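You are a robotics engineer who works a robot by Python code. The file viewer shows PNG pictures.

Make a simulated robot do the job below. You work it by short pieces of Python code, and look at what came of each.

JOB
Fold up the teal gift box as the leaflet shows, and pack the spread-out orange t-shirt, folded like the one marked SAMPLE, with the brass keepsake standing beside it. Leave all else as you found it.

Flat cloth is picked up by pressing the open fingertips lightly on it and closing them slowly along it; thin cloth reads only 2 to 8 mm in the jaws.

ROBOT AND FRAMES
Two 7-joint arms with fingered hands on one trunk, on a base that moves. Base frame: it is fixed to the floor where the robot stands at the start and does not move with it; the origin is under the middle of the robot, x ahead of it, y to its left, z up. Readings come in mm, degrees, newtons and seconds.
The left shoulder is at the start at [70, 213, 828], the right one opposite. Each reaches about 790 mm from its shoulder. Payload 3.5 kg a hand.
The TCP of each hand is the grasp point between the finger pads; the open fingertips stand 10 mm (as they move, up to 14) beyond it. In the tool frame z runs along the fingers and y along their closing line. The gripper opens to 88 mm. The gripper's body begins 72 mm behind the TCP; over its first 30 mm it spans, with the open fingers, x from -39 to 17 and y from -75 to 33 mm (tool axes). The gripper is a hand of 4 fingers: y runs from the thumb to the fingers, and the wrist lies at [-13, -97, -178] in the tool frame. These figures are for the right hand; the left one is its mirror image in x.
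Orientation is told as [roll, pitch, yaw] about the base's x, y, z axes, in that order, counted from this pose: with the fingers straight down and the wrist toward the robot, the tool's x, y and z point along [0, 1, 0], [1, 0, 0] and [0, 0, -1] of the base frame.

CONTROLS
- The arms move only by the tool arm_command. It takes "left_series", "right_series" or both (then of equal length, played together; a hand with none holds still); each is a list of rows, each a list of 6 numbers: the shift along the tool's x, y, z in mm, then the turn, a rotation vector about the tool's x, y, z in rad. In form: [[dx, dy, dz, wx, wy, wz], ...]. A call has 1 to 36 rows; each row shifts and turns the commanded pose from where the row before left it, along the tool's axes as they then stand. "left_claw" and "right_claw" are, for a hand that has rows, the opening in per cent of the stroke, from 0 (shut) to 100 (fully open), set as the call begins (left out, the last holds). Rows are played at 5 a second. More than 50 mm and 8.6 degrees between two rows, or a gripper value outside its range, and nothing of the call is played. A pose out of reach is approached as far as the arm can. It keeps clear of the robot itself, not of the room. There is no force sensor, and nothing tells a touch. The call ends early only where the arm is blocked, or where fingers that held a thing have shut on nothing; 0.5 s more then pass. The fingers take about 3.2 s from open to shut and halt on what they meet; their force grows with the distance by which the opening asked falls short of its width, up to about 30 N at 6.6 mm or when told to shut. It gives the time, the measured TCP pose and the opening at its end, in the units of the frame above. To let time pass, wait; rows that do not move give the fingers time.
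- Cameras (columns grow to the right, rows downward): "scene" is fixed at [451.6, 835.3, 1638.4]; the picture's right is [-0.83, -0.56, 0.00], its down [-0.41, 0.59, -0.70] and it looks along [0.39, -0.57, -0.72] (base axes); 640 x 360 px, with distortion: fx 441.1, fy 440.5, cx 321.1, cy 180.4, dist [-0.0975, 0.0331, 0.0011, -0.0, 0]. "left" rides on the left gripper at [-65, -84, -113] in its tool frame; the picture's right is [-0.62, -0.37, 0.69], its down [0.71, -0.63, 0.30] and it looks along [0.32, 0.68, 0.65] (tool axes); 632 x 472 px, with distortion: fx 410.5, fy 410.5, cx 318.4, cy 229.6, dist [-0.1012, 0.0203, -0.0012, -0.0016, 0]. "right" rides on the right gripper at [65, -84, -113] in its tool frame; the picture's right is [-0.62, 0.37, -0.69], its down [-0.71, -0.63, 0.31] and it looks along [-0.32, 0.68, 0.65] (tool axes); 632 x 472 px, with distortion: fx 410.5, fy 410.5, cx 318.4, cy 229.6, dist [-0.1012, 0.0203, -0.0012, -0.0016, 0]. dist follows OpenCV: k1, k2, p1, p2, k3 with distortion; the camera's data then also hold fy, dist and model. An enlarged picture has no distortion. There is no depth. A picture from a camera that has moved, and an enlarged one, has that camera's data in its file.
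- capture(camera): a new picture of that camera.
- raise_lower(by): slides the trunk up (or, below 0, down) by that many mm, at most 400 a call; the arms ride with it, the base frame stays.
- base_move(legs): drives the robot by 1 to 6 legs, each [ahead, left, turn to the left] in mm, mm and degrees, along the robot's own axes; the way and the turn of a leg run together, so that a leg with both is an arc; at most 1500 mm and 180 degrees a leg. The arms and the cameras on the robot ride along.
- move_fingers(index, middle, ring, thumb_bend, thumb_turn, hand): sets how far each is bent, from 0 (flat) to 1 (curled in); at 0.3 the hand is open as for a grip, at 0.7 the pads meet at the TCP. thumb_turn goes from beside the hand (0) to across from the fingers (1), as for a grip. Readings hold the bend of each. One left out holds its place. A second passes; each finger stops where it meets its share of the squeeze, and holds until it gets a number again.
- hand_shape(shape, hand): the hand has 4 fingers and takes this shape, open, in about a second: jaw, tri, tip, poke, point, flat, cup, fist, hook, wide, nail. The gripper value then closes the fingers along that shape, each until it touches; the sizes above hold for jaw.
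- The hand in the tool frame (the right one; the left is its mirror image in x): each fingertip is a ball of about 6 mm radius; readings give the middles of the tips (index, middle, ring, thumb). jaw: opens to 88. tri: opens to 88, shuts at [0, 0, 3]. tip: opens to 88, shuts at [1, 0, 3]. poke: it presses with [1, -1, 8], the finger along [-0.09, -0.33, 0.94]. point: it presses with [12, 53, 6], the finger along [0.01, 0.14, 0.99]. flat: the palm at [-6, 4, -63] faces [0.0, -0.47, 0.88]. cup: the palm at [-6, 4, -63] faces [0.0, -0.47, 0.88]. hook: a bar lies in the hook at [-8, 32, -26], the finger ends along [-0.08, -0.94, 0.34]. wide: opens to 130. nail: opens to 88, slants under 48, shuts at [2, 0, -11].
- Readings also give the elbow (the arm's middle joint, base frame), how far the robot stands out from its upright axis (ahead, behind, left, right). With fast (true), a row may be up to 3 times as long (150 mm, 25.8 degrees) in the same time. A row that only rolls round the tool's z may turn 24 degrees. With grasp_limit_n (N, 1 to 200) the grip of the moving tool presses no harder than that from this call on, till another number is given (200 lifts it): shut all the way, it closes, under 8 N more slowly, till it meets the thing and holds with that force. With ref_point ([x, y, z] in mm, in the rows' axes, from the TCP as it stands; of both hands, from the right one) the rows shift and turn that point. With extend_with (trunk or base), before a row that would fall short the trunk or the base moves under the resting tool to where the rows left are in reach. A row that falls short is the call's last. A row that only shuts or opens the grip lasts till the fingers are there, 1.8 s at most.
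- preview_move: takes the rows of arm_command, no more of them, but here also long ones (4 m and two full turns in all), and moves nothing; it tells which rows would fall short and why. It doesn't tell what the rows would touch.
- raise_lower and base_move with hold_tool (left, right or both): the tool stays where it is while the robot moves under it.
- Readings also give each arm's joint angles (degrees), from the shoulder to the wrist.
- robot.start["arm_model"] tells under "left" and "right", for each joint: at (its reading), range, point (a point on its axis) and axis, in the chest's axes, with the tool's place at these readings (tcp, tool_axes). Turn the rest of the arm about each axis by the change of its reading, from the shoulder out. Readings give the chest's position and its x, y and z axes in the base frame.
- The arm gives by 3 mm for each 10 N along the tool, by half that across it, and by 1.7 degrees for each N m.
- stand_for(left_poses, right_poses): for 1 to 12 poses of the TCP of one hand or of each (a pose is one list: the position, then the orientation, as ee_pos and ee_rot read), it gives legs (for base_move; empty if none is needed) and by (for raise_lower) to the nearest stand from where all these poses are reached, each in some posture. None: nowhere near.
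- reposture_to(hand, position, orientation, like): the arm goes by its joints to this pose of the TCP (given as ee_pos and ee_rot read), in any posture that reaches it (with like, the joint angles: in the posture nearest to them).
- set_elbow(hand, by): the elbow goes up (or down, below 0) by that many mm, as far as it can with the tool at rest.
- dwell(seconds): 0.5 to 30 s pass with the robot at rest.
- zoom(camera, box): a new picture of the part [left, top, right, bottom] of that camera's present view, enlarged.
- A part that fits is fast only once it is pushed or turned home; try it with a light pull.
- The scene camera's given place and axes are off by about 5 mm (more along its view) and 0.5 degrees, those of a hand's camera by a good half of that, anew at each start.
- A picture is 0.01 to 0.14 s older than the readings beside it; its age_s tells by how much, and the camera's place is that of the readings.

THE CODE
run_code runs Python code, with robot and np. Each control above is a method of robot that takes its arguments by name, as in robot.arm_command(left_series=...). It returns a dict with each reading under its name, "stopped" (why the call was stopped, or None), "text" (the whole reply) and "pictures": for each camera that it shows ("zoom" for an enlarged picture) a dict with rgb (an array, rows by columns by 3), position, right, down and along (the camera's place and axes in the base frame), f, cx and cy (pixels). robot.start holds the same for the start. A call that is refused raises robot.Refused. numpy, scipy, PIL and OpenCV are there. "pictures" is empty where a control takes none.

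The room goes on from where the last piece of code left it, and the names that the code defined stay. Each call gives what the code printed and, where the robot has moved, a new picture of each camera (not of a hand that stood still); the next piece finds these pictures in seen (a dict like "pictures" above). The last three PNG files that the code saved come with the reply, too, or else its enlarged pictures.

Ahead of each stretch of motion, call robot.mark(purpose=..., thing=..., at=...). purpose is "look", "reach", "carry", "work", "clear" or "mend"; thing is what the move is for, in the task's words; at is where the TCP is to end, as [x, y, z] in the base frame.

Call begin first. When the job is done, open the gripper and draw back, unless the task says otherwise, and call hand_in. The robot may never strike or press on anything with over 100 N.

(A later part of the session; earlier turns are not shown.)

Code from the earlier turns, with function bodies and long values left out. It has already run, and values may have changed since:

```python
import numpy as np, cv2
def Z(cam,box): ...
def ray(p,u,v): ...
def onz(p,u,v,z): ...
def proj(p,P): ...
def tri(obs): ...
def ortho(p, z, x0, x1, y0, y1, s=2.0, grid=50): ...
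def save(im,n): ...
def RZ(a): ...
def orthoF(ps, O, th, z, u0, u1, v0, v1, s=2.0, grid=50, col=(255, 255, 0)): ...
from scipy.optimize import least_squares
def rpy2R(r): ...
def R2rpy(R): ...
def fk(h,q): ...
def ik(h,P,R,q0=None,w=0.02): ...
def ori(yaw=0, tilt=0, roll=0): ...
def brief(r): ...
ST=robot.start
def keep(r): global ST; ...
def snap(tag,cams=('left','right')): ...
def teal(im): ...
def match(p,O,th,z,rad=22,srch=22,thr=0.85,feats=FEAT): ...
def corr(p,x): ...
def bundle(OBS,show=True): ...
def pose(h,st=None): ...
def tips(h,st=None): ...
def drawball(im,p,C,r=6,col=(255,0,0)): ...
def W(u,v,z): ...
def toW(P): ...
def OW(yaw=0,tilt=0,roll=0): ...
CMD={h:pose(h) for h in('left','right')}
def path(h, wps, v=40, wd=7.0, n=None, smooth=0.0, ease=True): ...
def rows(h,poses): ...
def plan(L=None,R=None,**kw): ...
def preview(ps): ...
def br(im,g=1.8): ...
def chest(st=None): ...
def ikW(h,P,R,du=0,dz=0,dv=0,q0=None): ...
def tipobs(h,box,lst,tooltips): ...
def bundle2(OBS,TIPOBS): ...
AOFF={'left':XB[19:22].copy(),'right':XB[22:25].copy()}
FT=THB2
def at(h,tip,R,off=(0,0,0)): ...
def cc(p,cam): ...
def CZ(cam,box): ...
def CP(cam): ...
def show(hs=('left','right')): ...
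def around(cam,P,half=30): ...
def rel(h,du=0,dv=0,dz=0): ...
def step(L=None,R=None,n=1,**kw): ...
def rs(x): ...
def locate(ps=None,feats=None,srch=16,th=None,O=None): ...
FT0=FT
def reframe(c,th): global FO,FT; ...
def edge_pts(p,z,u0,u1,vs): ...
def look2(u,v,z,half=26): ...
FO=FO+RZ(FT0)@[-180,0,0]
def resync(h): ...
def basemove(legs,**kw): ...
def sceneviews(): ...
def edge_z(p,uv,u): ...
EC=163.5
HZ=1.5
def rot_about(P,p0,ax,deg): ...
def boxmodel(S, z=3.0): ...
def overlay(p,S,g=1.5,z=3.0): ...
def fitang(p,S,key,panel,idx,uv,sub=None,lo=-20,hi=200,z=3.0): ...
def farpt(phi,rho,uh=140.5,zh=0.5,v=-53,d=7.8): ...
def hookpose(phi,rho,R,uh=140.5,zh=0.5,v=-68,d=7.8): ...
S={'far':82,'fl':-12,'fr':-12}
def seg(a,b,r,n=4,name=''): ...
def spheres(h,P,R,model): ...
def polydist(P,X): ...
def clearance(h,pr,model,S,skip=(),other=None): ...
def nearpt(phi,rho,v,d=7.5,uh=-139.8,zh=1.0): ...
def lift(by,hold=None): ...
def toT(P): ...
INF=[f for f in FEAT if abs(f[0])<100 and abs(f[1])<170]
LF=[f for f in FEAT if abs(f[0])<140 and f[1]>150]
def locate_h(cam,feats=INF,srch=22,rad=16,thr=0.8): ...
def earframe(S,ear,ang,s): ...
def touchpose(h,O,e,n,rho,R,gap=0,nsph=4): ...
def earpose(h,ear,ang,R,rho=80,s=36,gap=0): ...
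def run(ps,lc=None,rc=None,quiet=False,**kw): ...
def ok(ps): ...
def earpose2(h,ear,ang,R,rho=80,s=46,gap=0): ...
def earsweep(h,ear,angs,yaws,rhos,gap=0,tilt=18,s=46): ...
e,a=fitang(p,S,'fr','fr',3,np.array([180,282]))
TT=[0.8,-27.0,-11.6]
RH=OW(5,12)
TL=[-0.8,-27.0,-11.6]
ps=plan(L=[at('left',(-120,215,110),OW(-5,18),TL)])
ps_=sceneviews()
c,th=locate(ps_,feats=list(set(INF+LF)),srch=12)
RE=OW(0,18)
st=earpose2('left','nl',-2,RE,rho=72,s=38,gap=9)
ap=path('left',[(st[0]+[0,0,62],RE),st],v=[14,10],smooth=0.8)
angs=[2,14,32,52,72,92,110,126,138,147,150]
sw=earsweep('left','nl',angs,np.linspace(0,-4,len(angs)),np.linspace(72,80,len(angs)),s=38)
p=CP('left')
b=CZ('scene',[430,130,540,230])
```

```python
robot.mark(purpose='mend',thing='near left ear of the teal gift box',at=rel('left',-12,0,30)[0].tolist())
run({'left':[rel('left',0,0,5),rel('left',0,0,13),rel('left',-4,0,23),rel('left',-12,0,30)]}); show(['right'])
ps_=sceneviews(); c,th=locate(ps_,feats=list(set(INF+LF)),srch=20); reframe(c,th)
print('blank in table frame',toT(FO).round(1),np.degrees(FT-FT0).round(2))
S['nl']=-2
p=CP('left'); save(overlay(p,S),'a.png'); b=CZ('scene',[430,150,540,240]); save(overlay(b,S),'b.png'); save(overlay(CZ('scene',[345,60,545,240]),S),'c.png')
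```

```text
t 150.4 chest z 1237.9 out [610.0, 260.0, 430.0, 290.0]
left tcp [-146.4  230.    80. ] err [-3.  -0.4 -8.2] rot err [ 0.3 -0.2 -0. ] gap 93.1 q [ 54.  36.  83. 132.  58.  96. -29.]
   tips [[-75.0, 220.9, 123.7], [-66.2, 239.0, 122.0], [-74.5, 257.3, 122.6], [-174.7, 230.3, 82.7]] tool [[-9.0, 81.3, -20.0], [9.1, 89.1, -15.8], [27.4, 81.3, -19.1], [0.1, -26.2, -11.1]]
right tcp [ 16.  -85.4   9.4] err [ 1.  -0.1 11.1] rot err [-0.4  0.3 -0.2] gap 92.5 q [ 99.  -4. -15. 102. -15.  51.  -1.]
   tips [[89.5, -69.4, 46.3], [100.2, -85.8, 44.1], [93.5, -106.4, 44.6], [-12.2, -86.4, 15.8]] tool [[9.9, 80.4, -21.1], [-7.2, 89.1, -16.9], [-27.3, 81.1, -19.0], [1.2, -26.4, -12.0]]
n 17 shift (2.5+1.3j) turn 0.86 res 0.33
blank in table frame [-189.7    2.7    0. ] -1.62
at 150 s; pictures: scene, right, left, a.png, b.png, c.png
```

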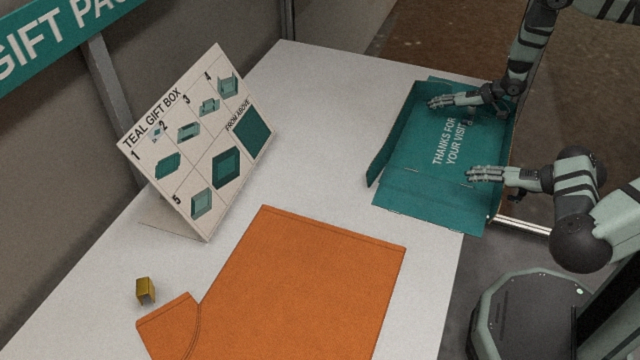

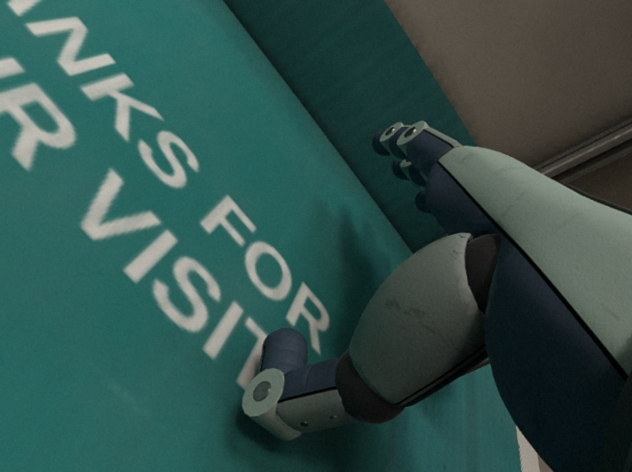

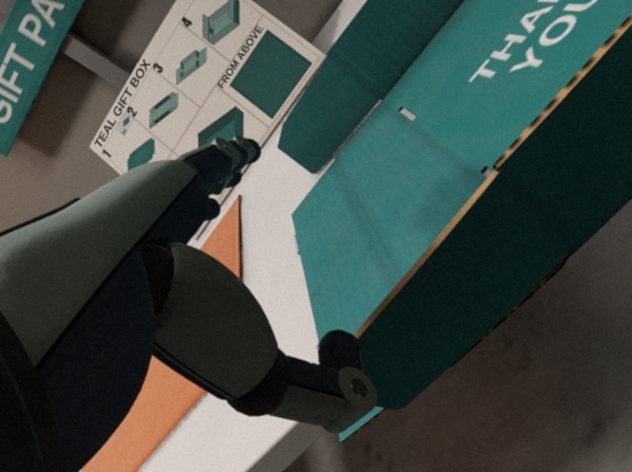

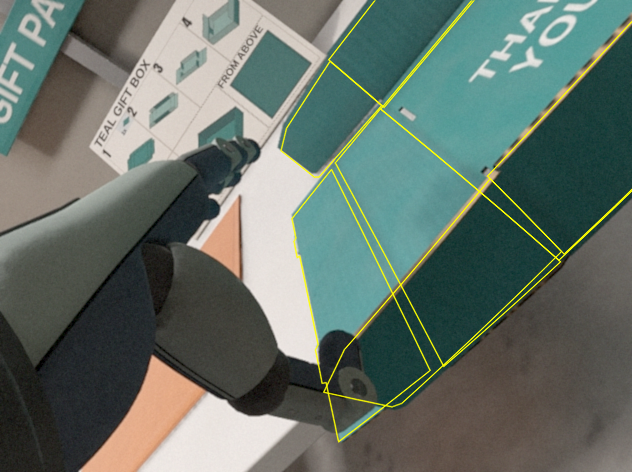

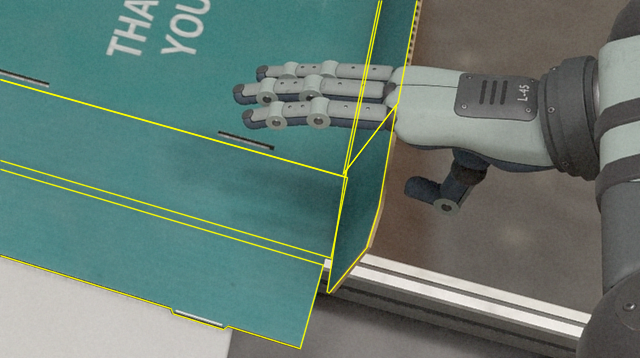

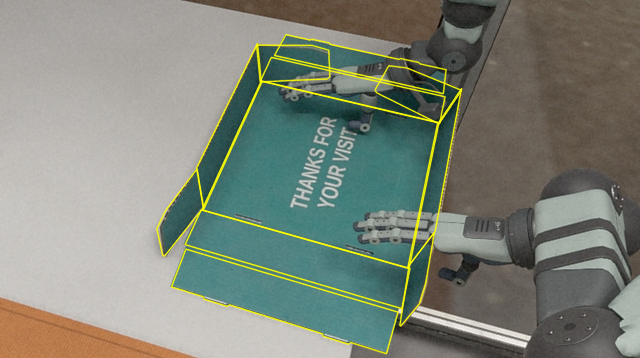

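```python
resync('left'); resync('right'); S['near']=78
TL=[0.1,-26.4,-11.2]
st=earpose2('left','nl',-2,RE,rho=72,s=38,gap=12)
ap=path('left',[at('left',(-184,232,72),RE,TL),st],v=12,smooth=0.4)
rp=path('right',[at('right',(-12,-86,3),RH,TT)],n=len(ap))
angs=[2,14,32,52,72,92,110,126,138,147,150]
sw=earsweep('left','nl',angs,np.linspace(0,-4,len(angs)),np.linspace(72,80,len(angs)),s=38)
cl=min((clearance('left',pr,'thumb',S)[0] for pr in ap)); print(len(ap),cl)
if cl[0]>8 and ok({'left':ap+sw}):
    r=run({'left':ap,'right':rp})
    if not r['bad']:
        robot.mark(purpose='work',thing='near left ear of the teal gift box, folded in',at=sw[-1][0].tolist())
        r=run({'left':sw}); show(['right'])
S['nl']=148
p=CP('left'); save(overlay(p,S),'a.png'); b=CZ('scene',[430,130,540,230]); save(overlay(b,S),'b.png')
```

```text
7 (12.0, 'tip', 'nl')
t 152.1 chest z 1238.4 out [610.0, 260.0, 380.0, 290.0]
left tcp [-139.9  231.7   31.8] err [-0.8  0.3  1.2] rot err [ 0.1  0.1 -0.3] gap 93.1 q [ 63.  26.  65. 121.  66.  94.  -4.]
   tips [[-68.9, 221.1, 75.8], [-59.8, 239.0, 74.3], [-67.9, 257.5, 75.0], [-168.3, 232.4, 34.3]] tool [[-9.0, 81.3, -20.0], [9.1, 89.1, -15.8], [27.4, 81.3, -19.1], [0.1, -26.2, -11.1]]
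right tcp [ 16.9 -85.    1.1] err [ 0.1 -0.1  3.8] rot err [-0.3  0.1 -0.3] gap 93.4 q [ 98.  -4. -14.  99. -14.  51.   0.]
   tips [[90.5, -70.2, 38.3], [100.9, -86.7, 36.0], [93.9, -107.3, 36.5], [-12.3, -87.0, 6.9]] tool [[9.9, 80.4, -21.1], [-7.2, 89.1, -16.9], [-27.3, 81.1, -19.0], [-0.2, -27.5, -11.7]]
t 155.3 chest z 1238.2 out [610.0, 260.0, 270.0, 290.0]
left tcp [-54.4  98.1  48.7] err [-0.1 -0.3  0.1] rot err [ 0.1  0.2 -0.1] gap 93.1 q [78. -5. 60. 94. 69. 68.  8.]
   tips [[16.0, 83.9, 92.6], [26.0, 101.3, 91.0], [18.6, 119.8, 92.8], [-82.7, 100.2, 51.3]] tool [[-9.0, 81.3, -20.0], [9.1, 89.1, -15.8], [27.0, 81.3, -20.1], [0.1, -26.2, -11.1]]
right tcp [ 17.3 -85.2   1.1] err [ 0.5 -0.4  3.8] rot err [-0.2  0.1 -0.3] gap 93.1 q [ 98.  -4. -14.  99. -14.  51.   0.]
   tips [[90.8, -70.5, 38.3], [101.3, -87.0, 36.0], [94.3, -107.6, 36.5], [-11.2, -86.2, 7.4]] tool [[9.9, 80.4, -21.1], [-7.2, 89.1, -16.9], [-27.3, 81.1, -19.0], [0.8, -26.6, -12.1]]
at 155 s; pictures: scene, right, left, a.png, b.png
```

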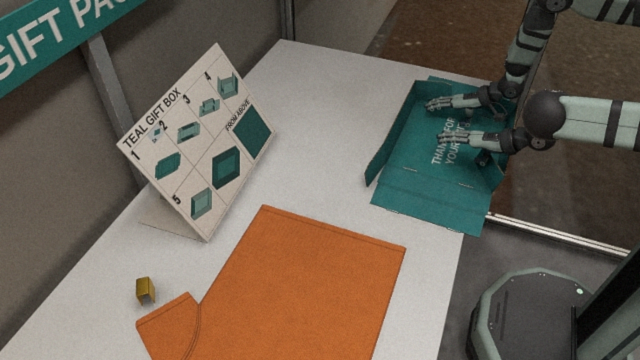

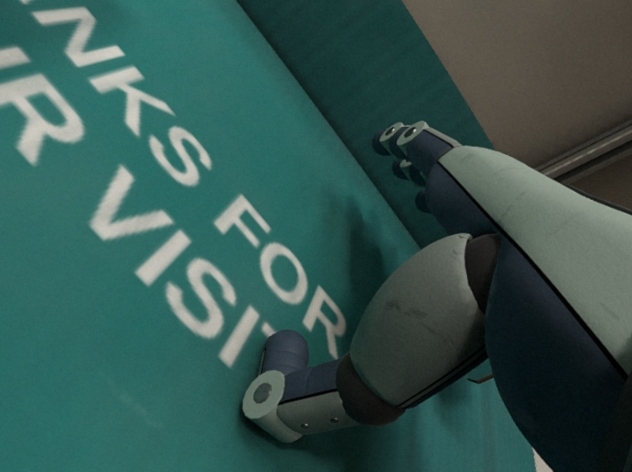

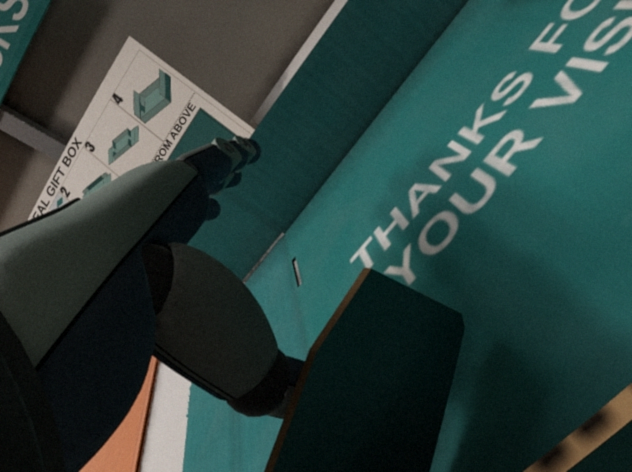

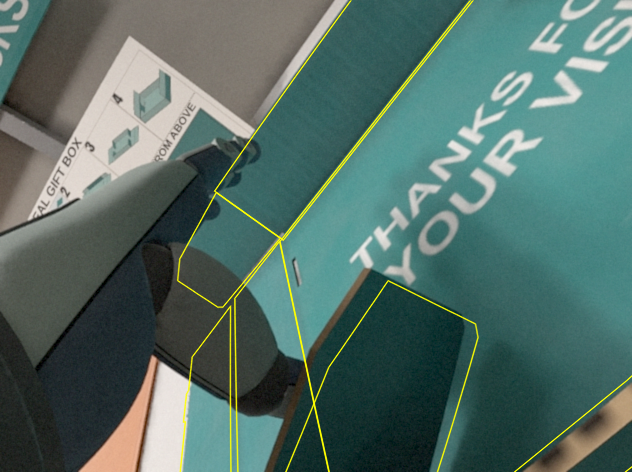

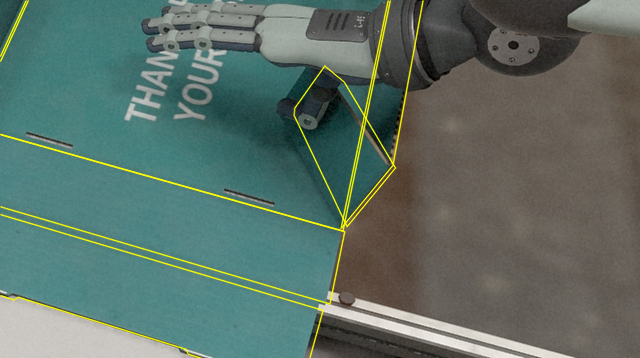

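```python
R=earsweep('left','nl',[154,156],[-4,-4],[80,80],s=38); R+= [R[-1]]*13
R+=earsweep('left','nl',[148,132,114,96,80,66],[-4,-4,-2,0,0,2],[80,80,82,86,94,104],s=40)
if ok({'left':R}): r=run({'left':R})
S['nl']=83
p=CP('left'); save(overlay(p,S),'a.png'); b=CZ('scene',[345,120,495,230]); save(overlay(b,S),'b.png')
RE=OW(0,20)
st=earpose2('left','fl',-12,RE,rho=68,s=48,gap=12)
ap=path('left',[at('left',(60,228,96),RE,TL),(st[0]+[0,0,50]+RZ(FT)@[8,0,0],RE),st],v=[40,40,13],smooth=0.5)
print([clearance('left',pr,'thumb',S)[0] for pr in ap])
```

```text
t 160.1 chest z 1238.2 out [610.0, 260.0, 300.0, 290.0]
left tcp [-21.  215.2  58.3] err [-0.   1.1  0.5] rot err [ 0.2  0.2 -0.2] gap 93.1 q [ 90.   9.  47. 106.  53.  66.   5.]
   tips [[50.6, 208.4, 102.2], [58.7, 226.7, 100.6], [49.4, 244.3, 102.4], [-49.3, 214.4, 60.9]] tool [[-9.0, 81.3, -20.0], [9.1, 89.1, -15.8], [27.0, 81.3, -20.1], [0.1, -26.2, -11.1]]
[(32.1, 'ip', 'nl'), (39.8, 'thumb', 'nl'), (57.4, 'cam', 'nl'), (67.0, 'fing', 'fl'), (60.2, 'tip', 'fl'), (27.6, 'tip', 'fl'), (13.8, 'ip', 'fl'), (27.6, 'ip', 'fl'), (33.7, 'thumb', 'fl'), (28.1, 'thumb', 'fl'), (21.5, 'thumb', 'fl'), (13.9, 'thumb', 'fl'), (11.1, 'thumb', 'fl')]
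at 160 s; pictures: scene, left, a.png, b.png
```

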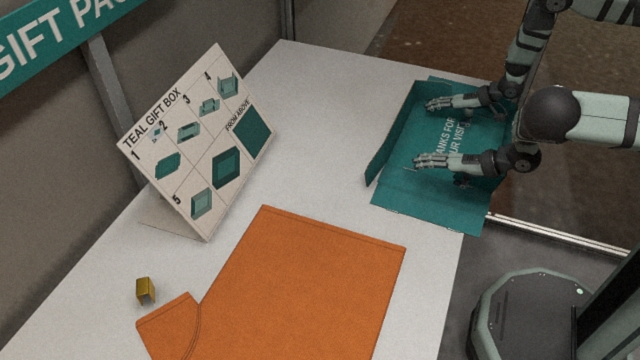

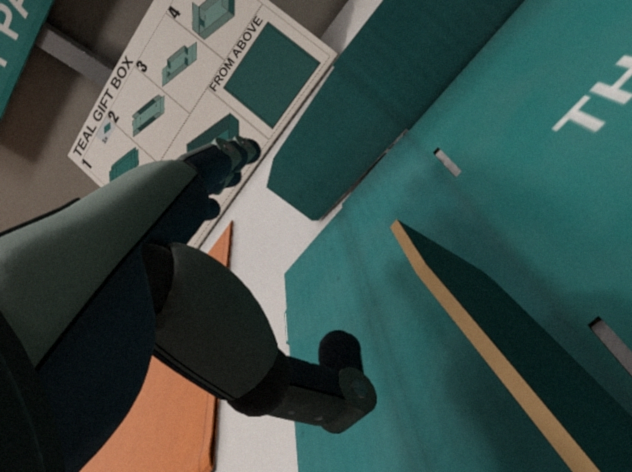

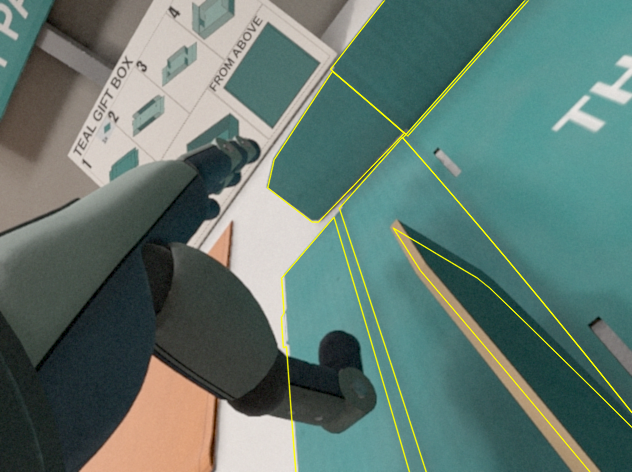

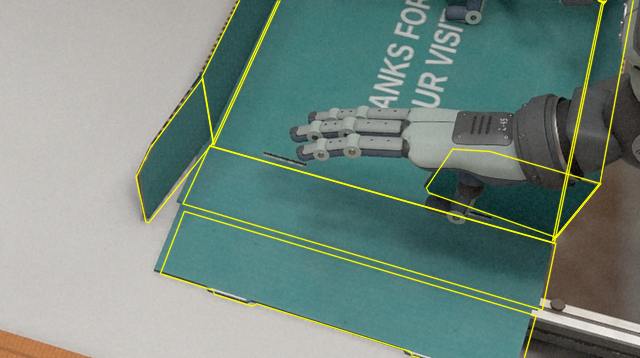

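```python
ps_=sceneviews(); c,th=locate(ps_,feats=list(set(INF+LF)),srch=12); reframe(c,th)
S['far']=77
st=earpose2('left','fl',-12,RE,rho=68,s=48,gap=13)
ap=path('left',[at('left',(60,228,100),RE,TL),(st[0]+[0,0,56]+RZ(FT)@[8,0,0],RE),st],v=[40,40,13],smooth=0.5)
cl=min(clearance('left',pr,'thumb',S)[0] for pr in ap); print(cl)
angs=[-8,8,28,50,72,94,114,130,143,152,156]
sw=earsweep('left','fl',angs,np.linspace(0,0,len(angs)),np.linspace(68,80,len(angs)),tilt=20,s=42)
print(min((clearance('left',pr,'thumb',{**S,'fl':a},skip=[(n,'fl') for n in('tip','ip','thumb')],other=('right',*pose('right'),'thumb'))[0] for pr,a in zip(sw,angs))))
if cl[0]>10 and ok({'left':ap+sw}):
    robot.mark(purpose='reach',thing='far left ear of the teal gift box',at=st[0].tolist())
    r=run({'left':ap})
    if not r['bad']:
        robot.mark(purpose='work',thing='far left ear of the teal gift box, folded in',at=sw[-1][0].tolist())
        r=run({'left':sw})
S['fl']=150
p=CP('left'); save(overlay(p,S),'a.png'); b=CZ('scene',[345,110,455,200]); save(overlay(b,S),'b.png')
```

```text
n 13 shift (2.1-0j) turn -0.43 res 0.6
(11.8, 'thumb', 'fl')
(23.2, 'ip', 'table')
left hand would fall short: row 9, 10, 11, 13 (row 9: the arm is stretched; short by 21.0 mm and 0.0 degrees; another posture of the arm reaches the last pose; with extend_with the robot looks for a place from which the rows are in reach)
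left fingertips at the last pose, as now bent (base frame): [[877.0, -36.0, 897.0], [883.0, -16.0, 895.0], [871.0, 0.0, 896.0], [780.0, -44.0, 851.0]]
at 160 s; pictures: scene, a.png, b.png
```

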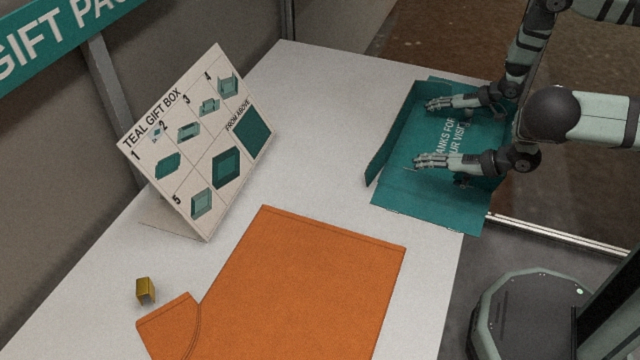

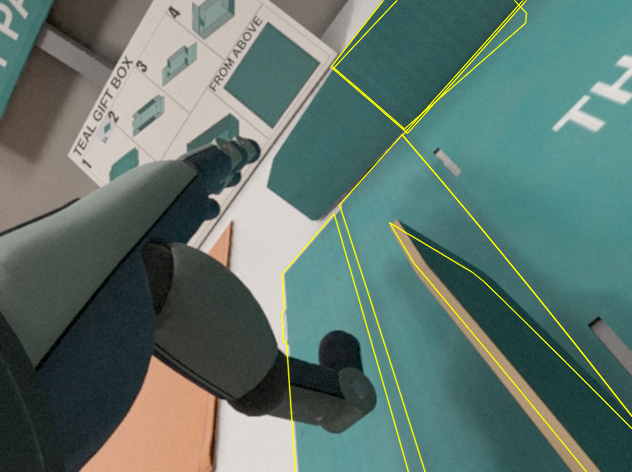

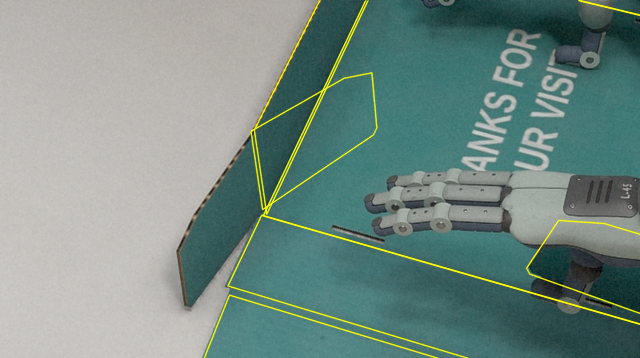

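```python
S['fl']=-12
robot.mark(purpose='reach',thing='far left ear of the teal gift box',at=st[0].tolist())
cr=CMD['right']
r=keep(robot.raise_lower(by=-55,hold_tool='both')); print(r['stopped'],r['chest position']); resync('left'); show()
ap=path('left',[at('left',(60,228,100),RE,TL),(st[0]+[0,0,56]+RZ(FT)@[6,0,0],RE),st],v=[40,40,13],smooth=0.5)
cl=min(clearance('left',pr,'thumb',S)[0] for pr in ap); print(cl)
if cl[0]>10 and ok({'left':ap+sw}):
    r=run({'left':ap})
    if not r['bad']:
        robot.mark(purpose='work',thing='far left ear of the teal gift box, folded in',at=sw[-1][0].tolist())
        r=run({'left':sw}); S['fl']=150; show(['right'])
p=CP('left'); save(overlay(p,S),'a.png'); b=CZ('scene',[345,110,455,200]); save(overlay(b,S),'b.png')
```

```text
None [158.3, -128.4, 1186.0]
left tcp [-23.9 214.4  58.5] err [0.  0.  0.4] rot err [0. 0. 0.] gap 93.1 q [ 93.  13.  57. 112.  69.  64.  12.]
   tips [[47.6, 208.0, 102.4], [55.7, 226.4, 100.8], [46.3, 244.0, 102.6], [-52.3, 213.5, 61.1]] tool [[-9.0, 81.3, -20.0], [9.1, 89.1, -15.8], [27.0, 81.3, -20.1], [0.1, -26.2, -11.1]]
right tcp [ 15.5 -84.6   1.1] err [0.2 0.1 3.8] rot err [-0.2  0.1 -0.3] gap 92.8 q [107.  -6. -16. 108. -18.  49.  -1.]
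   tips [[89.0, -69.4, 38.3], [99.5, -85.8, 36.0], [92.7, -106.4, 36.5], [-13.0, -85.8, 7.4]] tool [[9.9, 80.4, -21.1], [-7.2, 89.1, -16.9], [-27.3, 81.1, -19.0], [0.8, -26.6, -12.1]]
(11.8, 'thumb', 'fl')
left hand would fall short: row 12, 14 (row 12: the arm is stretched; short by 12.0 mm and 0.0 degrees; another posture of the arm reaches the last pose; with extend_with the robot looks for a place from which the rows are in reach)
left fingertips at the last pose, as now bent (base frame): [[877.0, -35.0, 897.0], [882.0, -15.0, 896.0], [870.0, 1.0, 897.0], [780.0, -44.0, 851.0]]
at 162 s; pictures: scene, a.png, b.png
```

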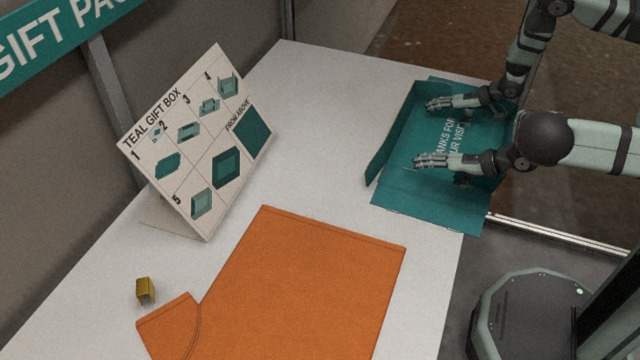

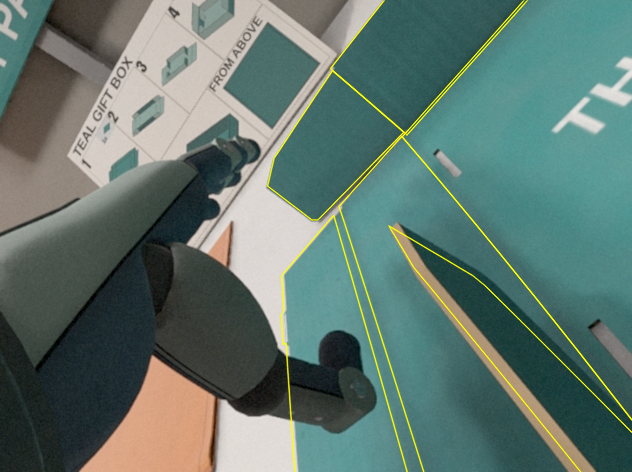

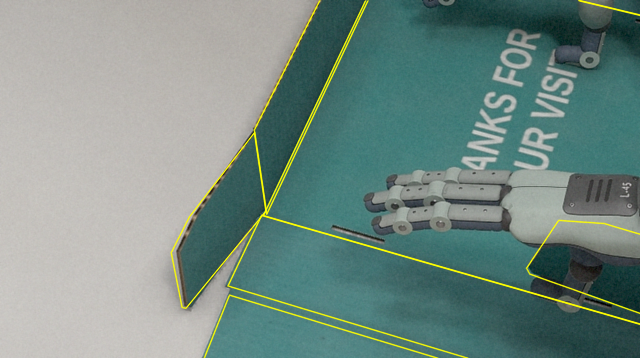

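```python
print(fitang(b,S,'fl','fl',3,np.array([178,252]),lo=-40)); S['fl']=-9
for yaw,tl,rho in[(-12,20,60),(-12,26,56),(-25,22,60),(-35,20,64)]:
    RE=OW(yaw,tl); st=earpose2('left','fl',-9,RE,rho=rho,s=52,gap=10)
    ap=path('left',[at('left',(60,224,100),RE,TL),(st[0]+[0,0,50]+RZ(FT)@[3,0,0],RE),st],v=[40,40,12],smooth=0.4)
    print(yaw,tl,toW(st[0]+AOFF['left']).round(),min(clearance('left',pr,'thumb',S)[0] for pr in ap),ikW('left',*st)[:2],ok({'left':ap}))
```

```text
(np.float64(1.9918949738977092), np.float64(-9.5))
-12 20 [240. 205.  40.] (8.9, 'thumb', 'fl') (array([ 74., -11.,   5.,  11.,  -0.,  -6.,  -9.]), np.float64(3.4)) True
-12 26 [247. 200.  42.] (9.3, 'thumb', 'fl') (array([ 73., -11.,   7.,  11.,  -1.,   1., -12.]), np.float64(3.5)) True
left hand would fall short: row 12, 13 (row 12: the arm is stretched; short by 6.0 mm and 0.0 degrees; the last pose is in reach with the trunk moved by -50.0 mm; with extend_with the robot looks for a place from which the rows are in reach)
left fingertips at the last pose, as now bent (base frame): [[945.0, 54.0, 889.0], [959.0, 70.0, 887.0], [955.0, 90.0, 888.0], [855.0, 87.0, 839.0]]
-25 22 [239. 197.  41.] (8.9, 'thumb', 'fl') (array([ 72.,  -4.,  51.,  11.,  -1., -13., -62.]), np.float64(8.6)) False
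left hand would fall short: row 11, 13, 15 (row 11: the arm is stretched; short by 6.0 mm and 0.0 degrees; the last pose is in reach with the trunk moved by -50.0 mm; with extend_with the robot looks for a place from which the rows are in reach)
left fingertips at the last pose, as now bent (base frame): [[934.0, 41.0, 886.0], [950.0, 54.0, 884.0], [949.0, 74.0, 885.0], [850.0, 89.0, 840.0]]
-35 20 [231. 196.  41.] (8.8, 'thumb', 'fl') (array([ 72.,  -2.,  56.,  11.,  -0., -23., -73.]), np.float64(14.9)) False
at 162 s; pictures: scene
```

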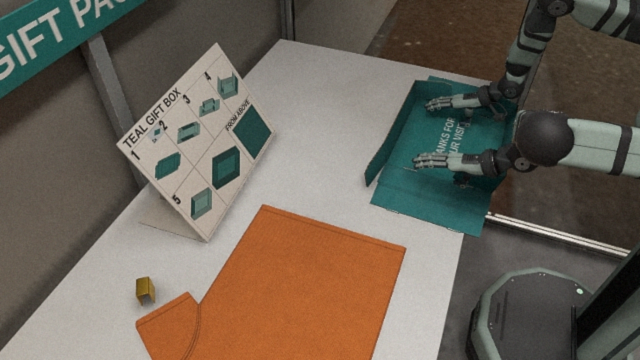

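```python
RE=OW(-11,19); st=earpose2('left','fl',-9,RE,rho=58,s=52,gap=9)
ap=path('left',[at('left',(60,224,100),RE,TL),(st[0]+[0,0,50]+RZ(FT)@[4,0,0],RE),st],v=[40,40,12],smooth=0.4)
angs=[-4,10,28,50,72,94,114,130,143,152,156]
sw=[earpose2('left','fl',a,OW(y,19),rho=r,s=s) for a,y,r,s in zip(angs,np.linspace(-11,0,11),np.linspace(60,80,11),np.linspace(51,40,11))]
cl=min(clearance('left',pr,'thumb',S)[0] for pr in ap); print(cl)
if cl[0]>7.5 and ok({'left':ap+sw}):
    r=run({'left':ap})
    if not r['bad']:
        robot.mark(purpose='work',thing='far left ear of the teal gift box, folded in',at=sw[-1][0].tolist())
        r=run({'left':sw}); S['fl']=150; show(['right'])
p=CP('left'); save(overlay(p,S),'a.png'); b=CZ('scene',[345,110,455,200]); save(overlay(b,S),'b.png')
```

```text
(8.3, 'thumb', 'fl')
t 165.4 chest z 1184.6 out [850.0, 260.0, 280.0, 290.0]
left tcp [238.9 204.9  40.5] err [0.6 0.5 0.7] rot err [ 0.2 -0.   0.4] gap 93.1 q [ 76. -10.  16.  14.   5.  -6. -20.]
   tips [[306.4, 182.9, 85.9], [318.3, 199.1, 84.5], [313.0, 218.3, 86.1], [211.0, 210.2, 42.5]] tool [[-9.0, 81.3, -20.0], [9.1, 89.1, -15.8], [27.0, 81.3, -20.1], [0.1, -26.2, -11.1]]
t 168.7 chest z 1184.2 out [750.0, 260.0, 280.0, 290.0]
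left tcp [142.2  94.5  49.9] err [0.1 0.5 0.1] rot err [ 0.2 -0.  -0. ] gap 93.4 q [ 91. -16.  42.  54.  36.  28. -13.]
   tips [[212.6, 85.3, 95.3], [221.3, 103.4, 93.9], [212.6, 121.3, 95.5], [113.0, 94.3, 50.7]] tool [[-9.0, 81.3, -20.0], [9.1, 89.1, -15.8], [27.0, 81.3, -20.1], [-0.2, -27.4, -10.2]]
right tcp [ 15.6 -85.    1.1] err [ 0.2 -0.3  3.8] rot err [-0.1  0.1 -0.3] gap 92.8 q [107.  -6. -16. 108. -18.  49.  -1.]
   tips [[89.0, -69.8, 38.3], [99.5, -86.2, 36.0], [92.7, -106.8, 36.4], [-12.2, -87.1, 7.6]] tool [[9.9, 80.4, -21.1], [-7.2, 89.1, -16.9], [-27.3, 81.1, -19.0], [-0.1, -25.9, -12.1]]
at 169 s; pictures: scene, left, a.png, b.png
```

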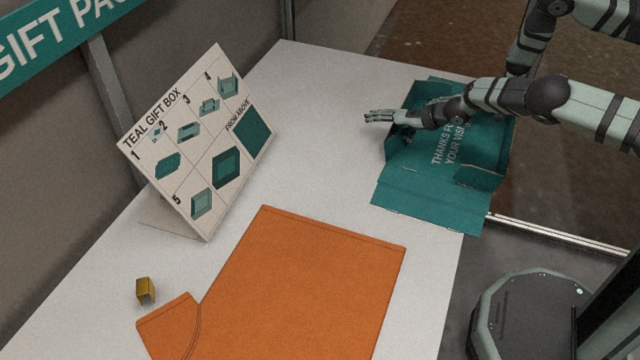

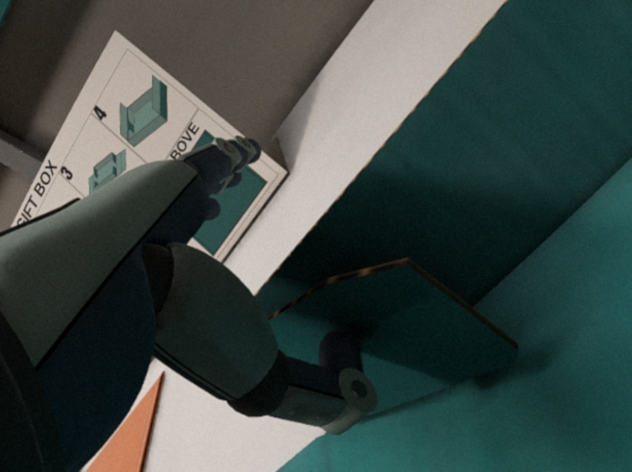

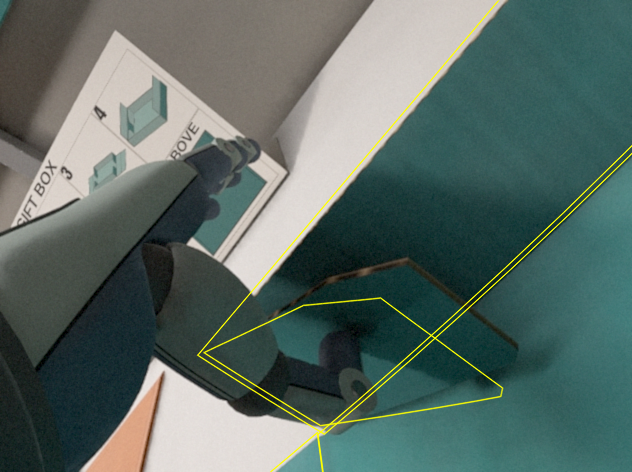

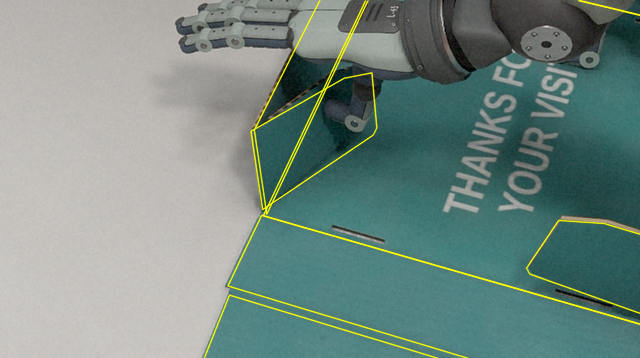

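```python
R=[CMD['left']]*9+earsweep('left','fl',[148,132,114,96,80,66],[0]*6,[80,80,82,86,94,104],tilt=19,s=42)
if ok({'left':R}): r=run({'left':R})
S['fl']=86
ps_=sceneviews(); c,th=locate(ps_,feats=list(set(INF+LF)),srch=12); reframe(c,th)
print('blank in table frame',toT(FO).round(1),np.degrees(FT-FT0).round(2))
b=CZ('scene',[345,110,455,200]); save(overlay(b,S),'b.png')
RA=OW(0,16)
ap=path('left',[at('left',(-20,290,75),RA,TL),at('left',(-156,296,45),RA,TL),at('left',(-156,296,-10),RA,TL)],v=[40,40,14],smooth=0.5)
cl=min(clearance('left',pr,'thumb',S)[0] for pr in ap); print(cl)
if cl[0]>9 and ok({'left':ap}):
    robot.mark(purpose='reach',thing='left end wall of the teal gift box',at=ap[-1][0].tolist())
    r=run({'left':ap,'right':path('right',[rel('right',0,0,-1.5)],n=len(ap))})
p=CP('left'); save(overlay(p,S),'a.png'); b=CZ('scene',[420,160,530,250]); save(overlay(b,S),'c.png')
```

```text
t 172.7 chest z 1184.2 out [710.0, 260.0, 280.0, 290.0]
left tcp [ 99.7 214.9  61.8] err [-0.5  0.   0.2] rot err [-0.   0.1  0.1] gap 93.4 q [104.   3.  35.  88.  29.  40.  -8.]
   tips [[170.1, 206.0, 107.1], [178.8, 224.1, 105.6], [170.0, 242.0, 107.2], [70.4, 214.6, 62.6]] tool [[-9.0, 81.3, -20.0], [9.1, 89.1, -15.8], [27.0, 81.3, -20.1], [-0.2, -27.4, -10.2]]
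n 6 shift (-0.1-0.1j) turn -0.07 res 0.89
blank in table frame [-187.8    2.6    0. ] -2.12
(15.2, 'tip', 'Li')
t 175.5 chest z 1185.4 out [610.0, 260.0, 350.0, 290.0]
left tcp [-127.9  295.7  -13.6] err [-0.4 -0.2 -0.1] rot err [ 0.2 -0.2  0.3] gap 93.4 q [ 87.  17.  34. 125.  57.  84.  18.]
   tips [[-55.4, 287.0, 28.3], [-46.8, 305.1, 26.5], [-55.6, 323.0, 28.5], [-157.1, 295.3, -11.4]] tool [[-9.0, 81.3, -20.0], [9.1, 89.1, -15.8], [27.0, 81.3, -20.1], [-0.2, -27.4, -10.2]]
right tcp [ 16.  -84.6   1. ] err [0.4 0.  5.2] rot err [-0.2  0.1 -0.3] gap 92.8 q [107.  -6. -16. 108. -18.  49.  -1.]
   tips [[89.4, -69.2, 38.2], [100.0, -85.6, 35.9], [93.2, -106.2, 36.4], [-11.8, -86.6, 7.5]] tool [[9.9, 80.4, -21.1], [-7.2, 89.1, -16.9], [-27.3, 81.1, -19.0], [-0.1, -25.9, -12.1]]
at 176 s; pictures: scene, left, b.png, a.png, c.png
```

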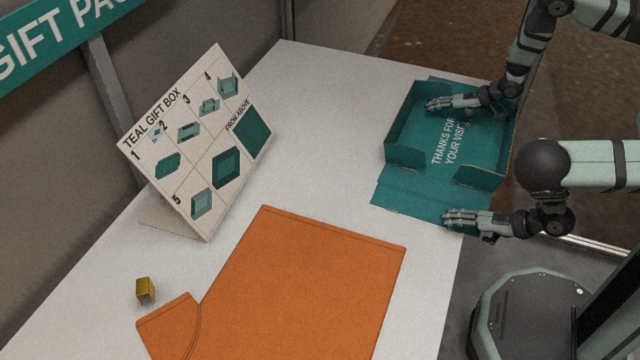

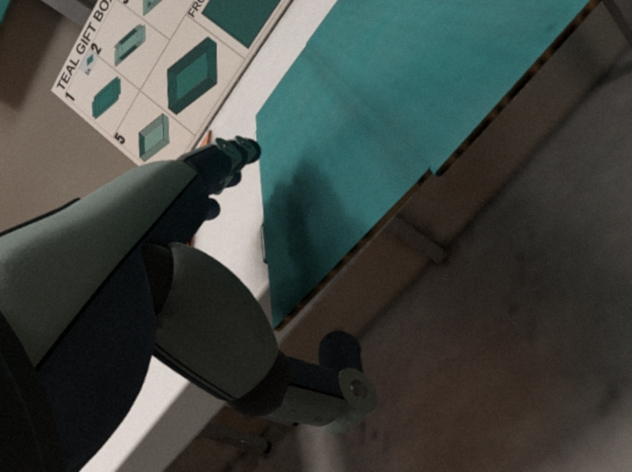

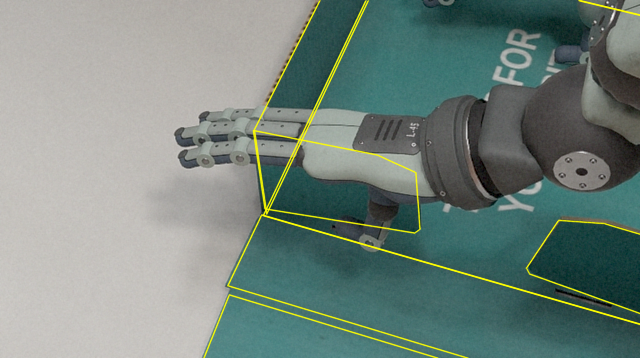

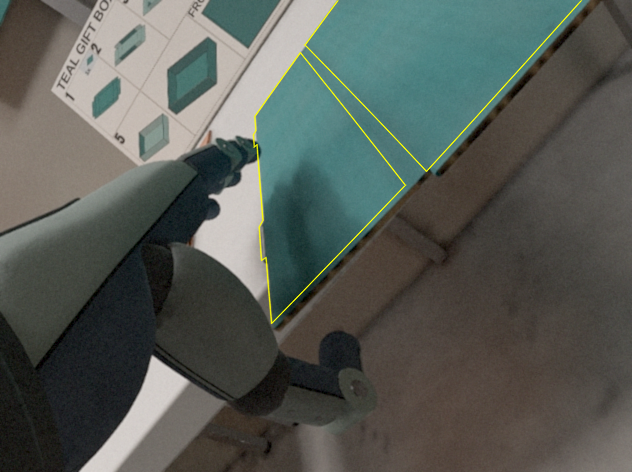

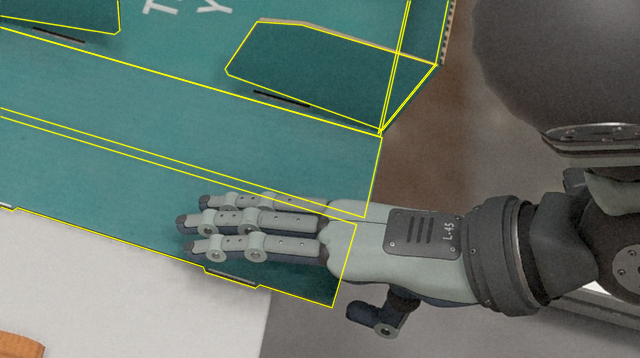

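```python
robot.mark(purpose='work',thing='left end wall of the teal gift box, raised',at=W(-100,175,115).tolist())
def flappt(sv,al,rho,u=-127,d=7):
    a=np.radians(al); b=np.radians(al*1.35)
    return (u,sv*(EC+rho*np.cos(a)+d*np.sin(b)),HZ+rho*np.sin(a)-d*np.cos(b))
R=[at('left',p,RA,TL) for p in[(-148,296,-10),(-136,296,-10),(-128,296,-9)]]+[at('left',flappt(1,a,r),RA,TL) for a,r in[(3,132),(11,131.5),(22,130.5),(34,129),(46,127),(56,125),(62,123.5)]]
if ok({'left':R}): run({'left':R}); show(['right'])
S['L']=(45,17,17)
p=CP('left'); save(overlay(p,S),'a.png'); b=CZ('scene',[350,130,510,240]); save(overlay(b,S),'b.png')
```

```text
t 178.2 chest z 1183.9 out [610.0, 260.0, 280.0, 290.0]
left tcp [-99.  227.6 106.3] err [-0.5 -0.8  0. ] rot err [ 0.  -0.2  0.4] gap 93.4 q [117. -15.  38. 136.  76.  51.  64.]
   tips [[-26.5, 219.0, 148.2], [-17.9, 237.2, 146.4], [-26.7, 255.0, 148.3], [-128.1, 228.3, 110.7]] tool [[-9.0, 81.3, -20.0], [9.1, 89.1, -15.8], [27.0, 81.3, -20.1], [0.9, -26.7, -12.3]]
right tcp [ 16.4 -84.9   0.9] err [ 0.8 -0.3  5.1] rot err [-0.2  0.1 -0.3] gap 92.2 q [107.  -6. -16. 108. -18.  49.  -1.]
   tips [[89.8, -69.6, 38.1], [100.4, -86.0, 35.8], [93.6, -106.6, 36.3], [-11.5, -86.4, 7.2]] tool [[9.9, 80.4, -21.1], [-7.2, 89.1, -16.9], [-27.3, 81.1, -19.0], [0.5, -26.0, -11.9]]
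at 178 s; pictures: scene, left, a.png, b.png
```

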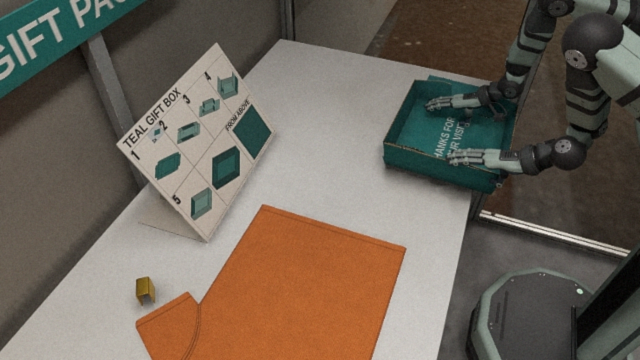

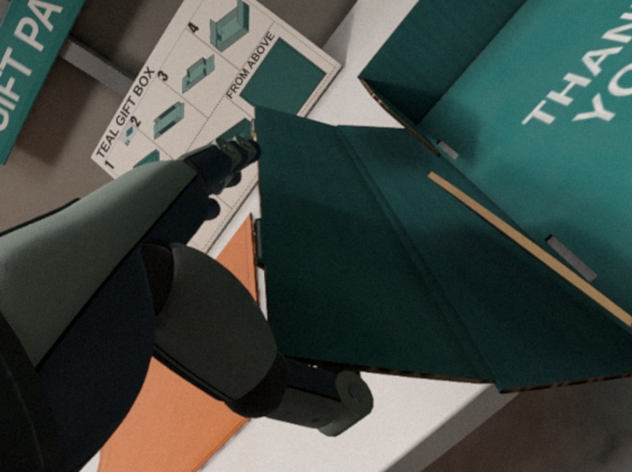

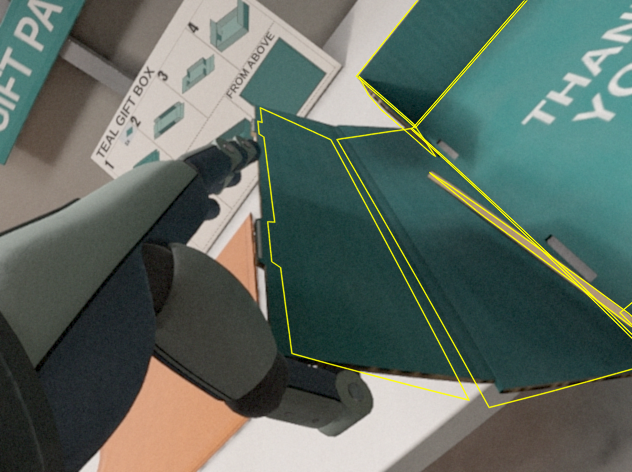

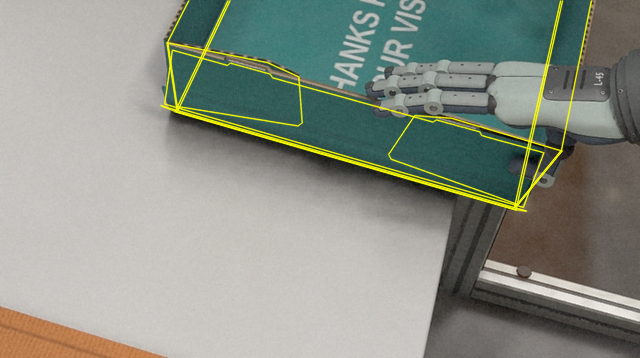

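```python
def fitflap(side,obs,x0=None):
    x0=x0 or (S[side][0],S[side][1]+S[side][2])
    def f(x):
        M=boxmodel({**S,side:(x[0],x[1]/2,x[1]/2)}); return np.concatenate([proj(p,W(*M[side+k][i]))[0]-np.array(uv) for p,k,i,uv in obs])
    s=least_squares(f,x0); print('outer',s.x[0].round(1),'fold',s.x[1].round(1),'res',s.fun.round(0)); S[side]=(s.x[0],s.x[1]/2,s.x[1]/2)
fitflap('L',[(p,'o',2,(500,390)),(p,'i',1,(255,105)),(p,'o',1,(337,125)),(b,'i',1,(168,44))])
save(overlay(p,S),'a.png'); save(overlay(b,S),'b.png')
for a,r in[(70,124),(80,124),(90,124),(98,124)]:
    pr=at('left',flappt(1,a,r),RA,TL); print(a,ikW('left',*pr,q0=ST['left_joint angles'])[:2])
```

```text
outer 53.9 fold 16.9 res [-3. -3. -1. -0. -0.  2.  4.  2.]
70 (array([119., -14.,  41., 135.,  74.,  48.,  61.]), np.float64(0.0))
80 (array([120., -16.,  45., 133.,  75.,  44.,  60.]), np.float64(0.0))
90 (array([121., -18.,  48., 130.,  76.,  40.,  59.]), np.float64(0.0))
98 (array([121., -20.,  50., 127.,  76.,  38.,  58.]), np.float64(0.0))
at 178 s; pictures: a.png, b.png
```

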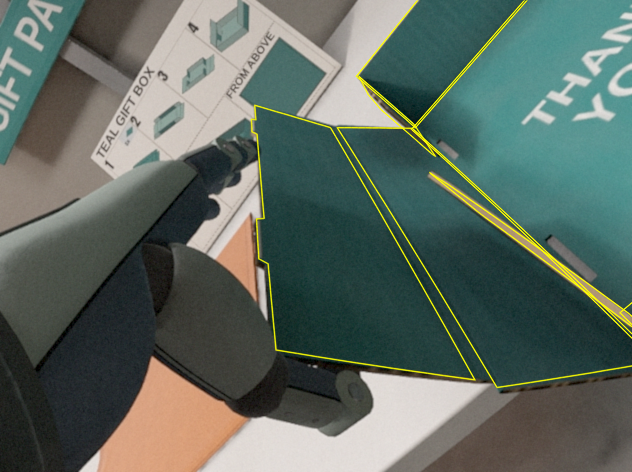

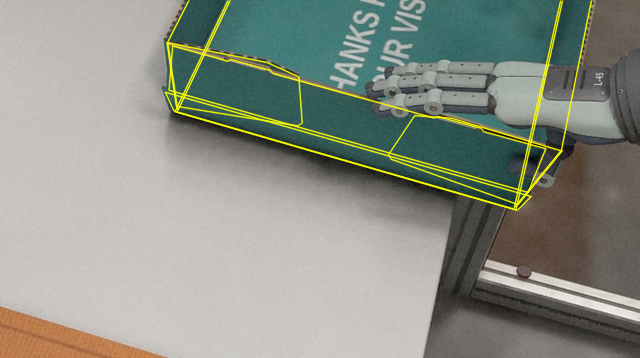

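```python
def flappt(sv,al,rho,u=-127,d=6):
    a=np.radians(al); b=np.radians(al*1.15)
    return (u,sv*(EC+rho*np.cos(a)+d*np.sin(b)),HZ+rho*np.sin(a)-d*np.cos(b))
R=[at('left',flappt(1,a,r,u=u),OW(y,17),TL) for a,r,y,u in[(67,124,-2,-127),(76,124,-6,-127),(86,123.5,-10,-126),(95,123,-13,-126),(101,122.5,-15,-126),(103,122,-15,-126)]]
if ok({'left':R}): run({'left':R}); show(['right'])
S['L']=(88,16,16); S['nl']=S['fl']=90
p=CP('left'); save(overlay(p,S),'a.png'); b=CZ('scene',[350,110,510,220]); save(overlay(b,S),'b.png')
```

```text
t 179.8 chest z 1183.9 out [610.0, 260.0, 280.0, 290.0]
left tcp [-98.6 133.4 120.4] err [-0.1 -0.4  0.2] rot err [ 0.1 -0.1  0.1] gap 94.7 q [117. -11.  50. 129.  67.  52.  36.]
   tips [[-31.5, 106.2, 163.4], [-18.7, 121.6, 164.0], [-22.3, 141.0, 163.6], [-127.1, 143.5, 122.8]] tool [[-9.0, 81.3, -20.0], [9.2, 89.5, -18.0], [27.0, 81.3, -20.1], [2.4, -28.1, -11.1]]
right tcp [ 16.5 -85.2   0.8] err [ 0.9 -0.6  5. ] rot err [-0.3  0.1 -0.2] gap 92.2 q [107.  -6. -16. 108. -18.  49.  -1.]
   tips [[89.8, -69.6, 38.0], [100.5, -86.0, 35.7], [93.7, -106.7, 36.2], [-11.4, -86.7, 7.1]] tool [[9.9, 80.4, -21.1], [-7.2, 89.1, -16.9], [-27.3, 81.1, -19.0], [0.5, -26.0, -11.9]]
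at 180 s; pictures: scene, left, a.png, b.png
```

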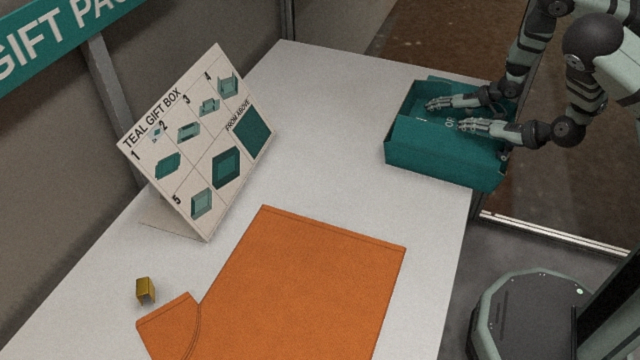

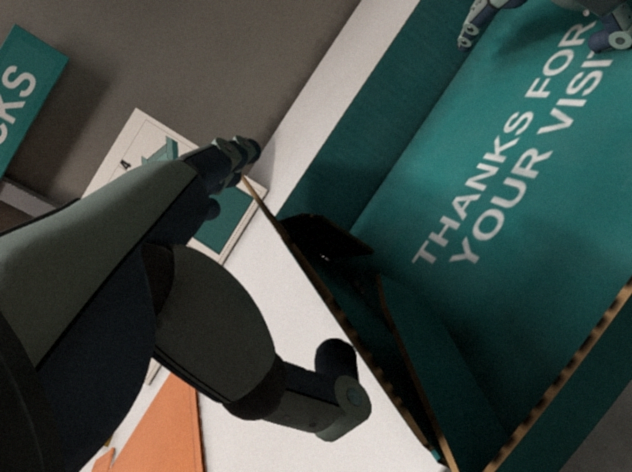

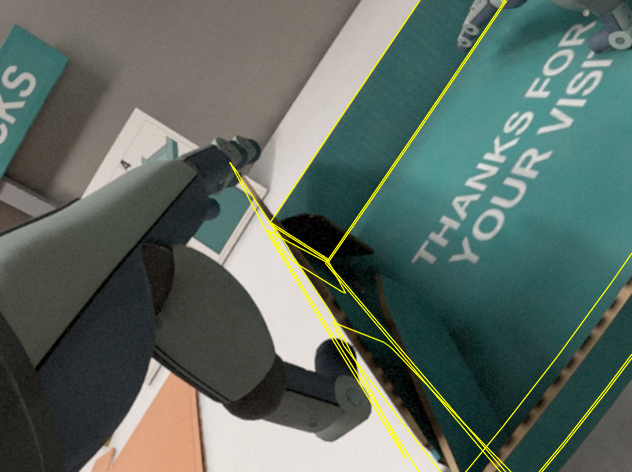

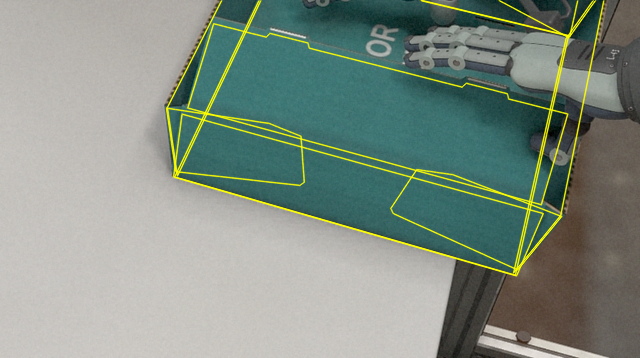

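```python
q=CZ('left',[250,160,560,472]); save(br(q['rgb'],2.4),'a.png')
q2=CZ('left',[260,190,400,290]); save(br(q2['rgb'],2.6),'b.png')
q3=CP('right'); save(overlay(q3,S),'c.png')
```

```text
at 180 s; pictures: a.png, b.png, c.png
```

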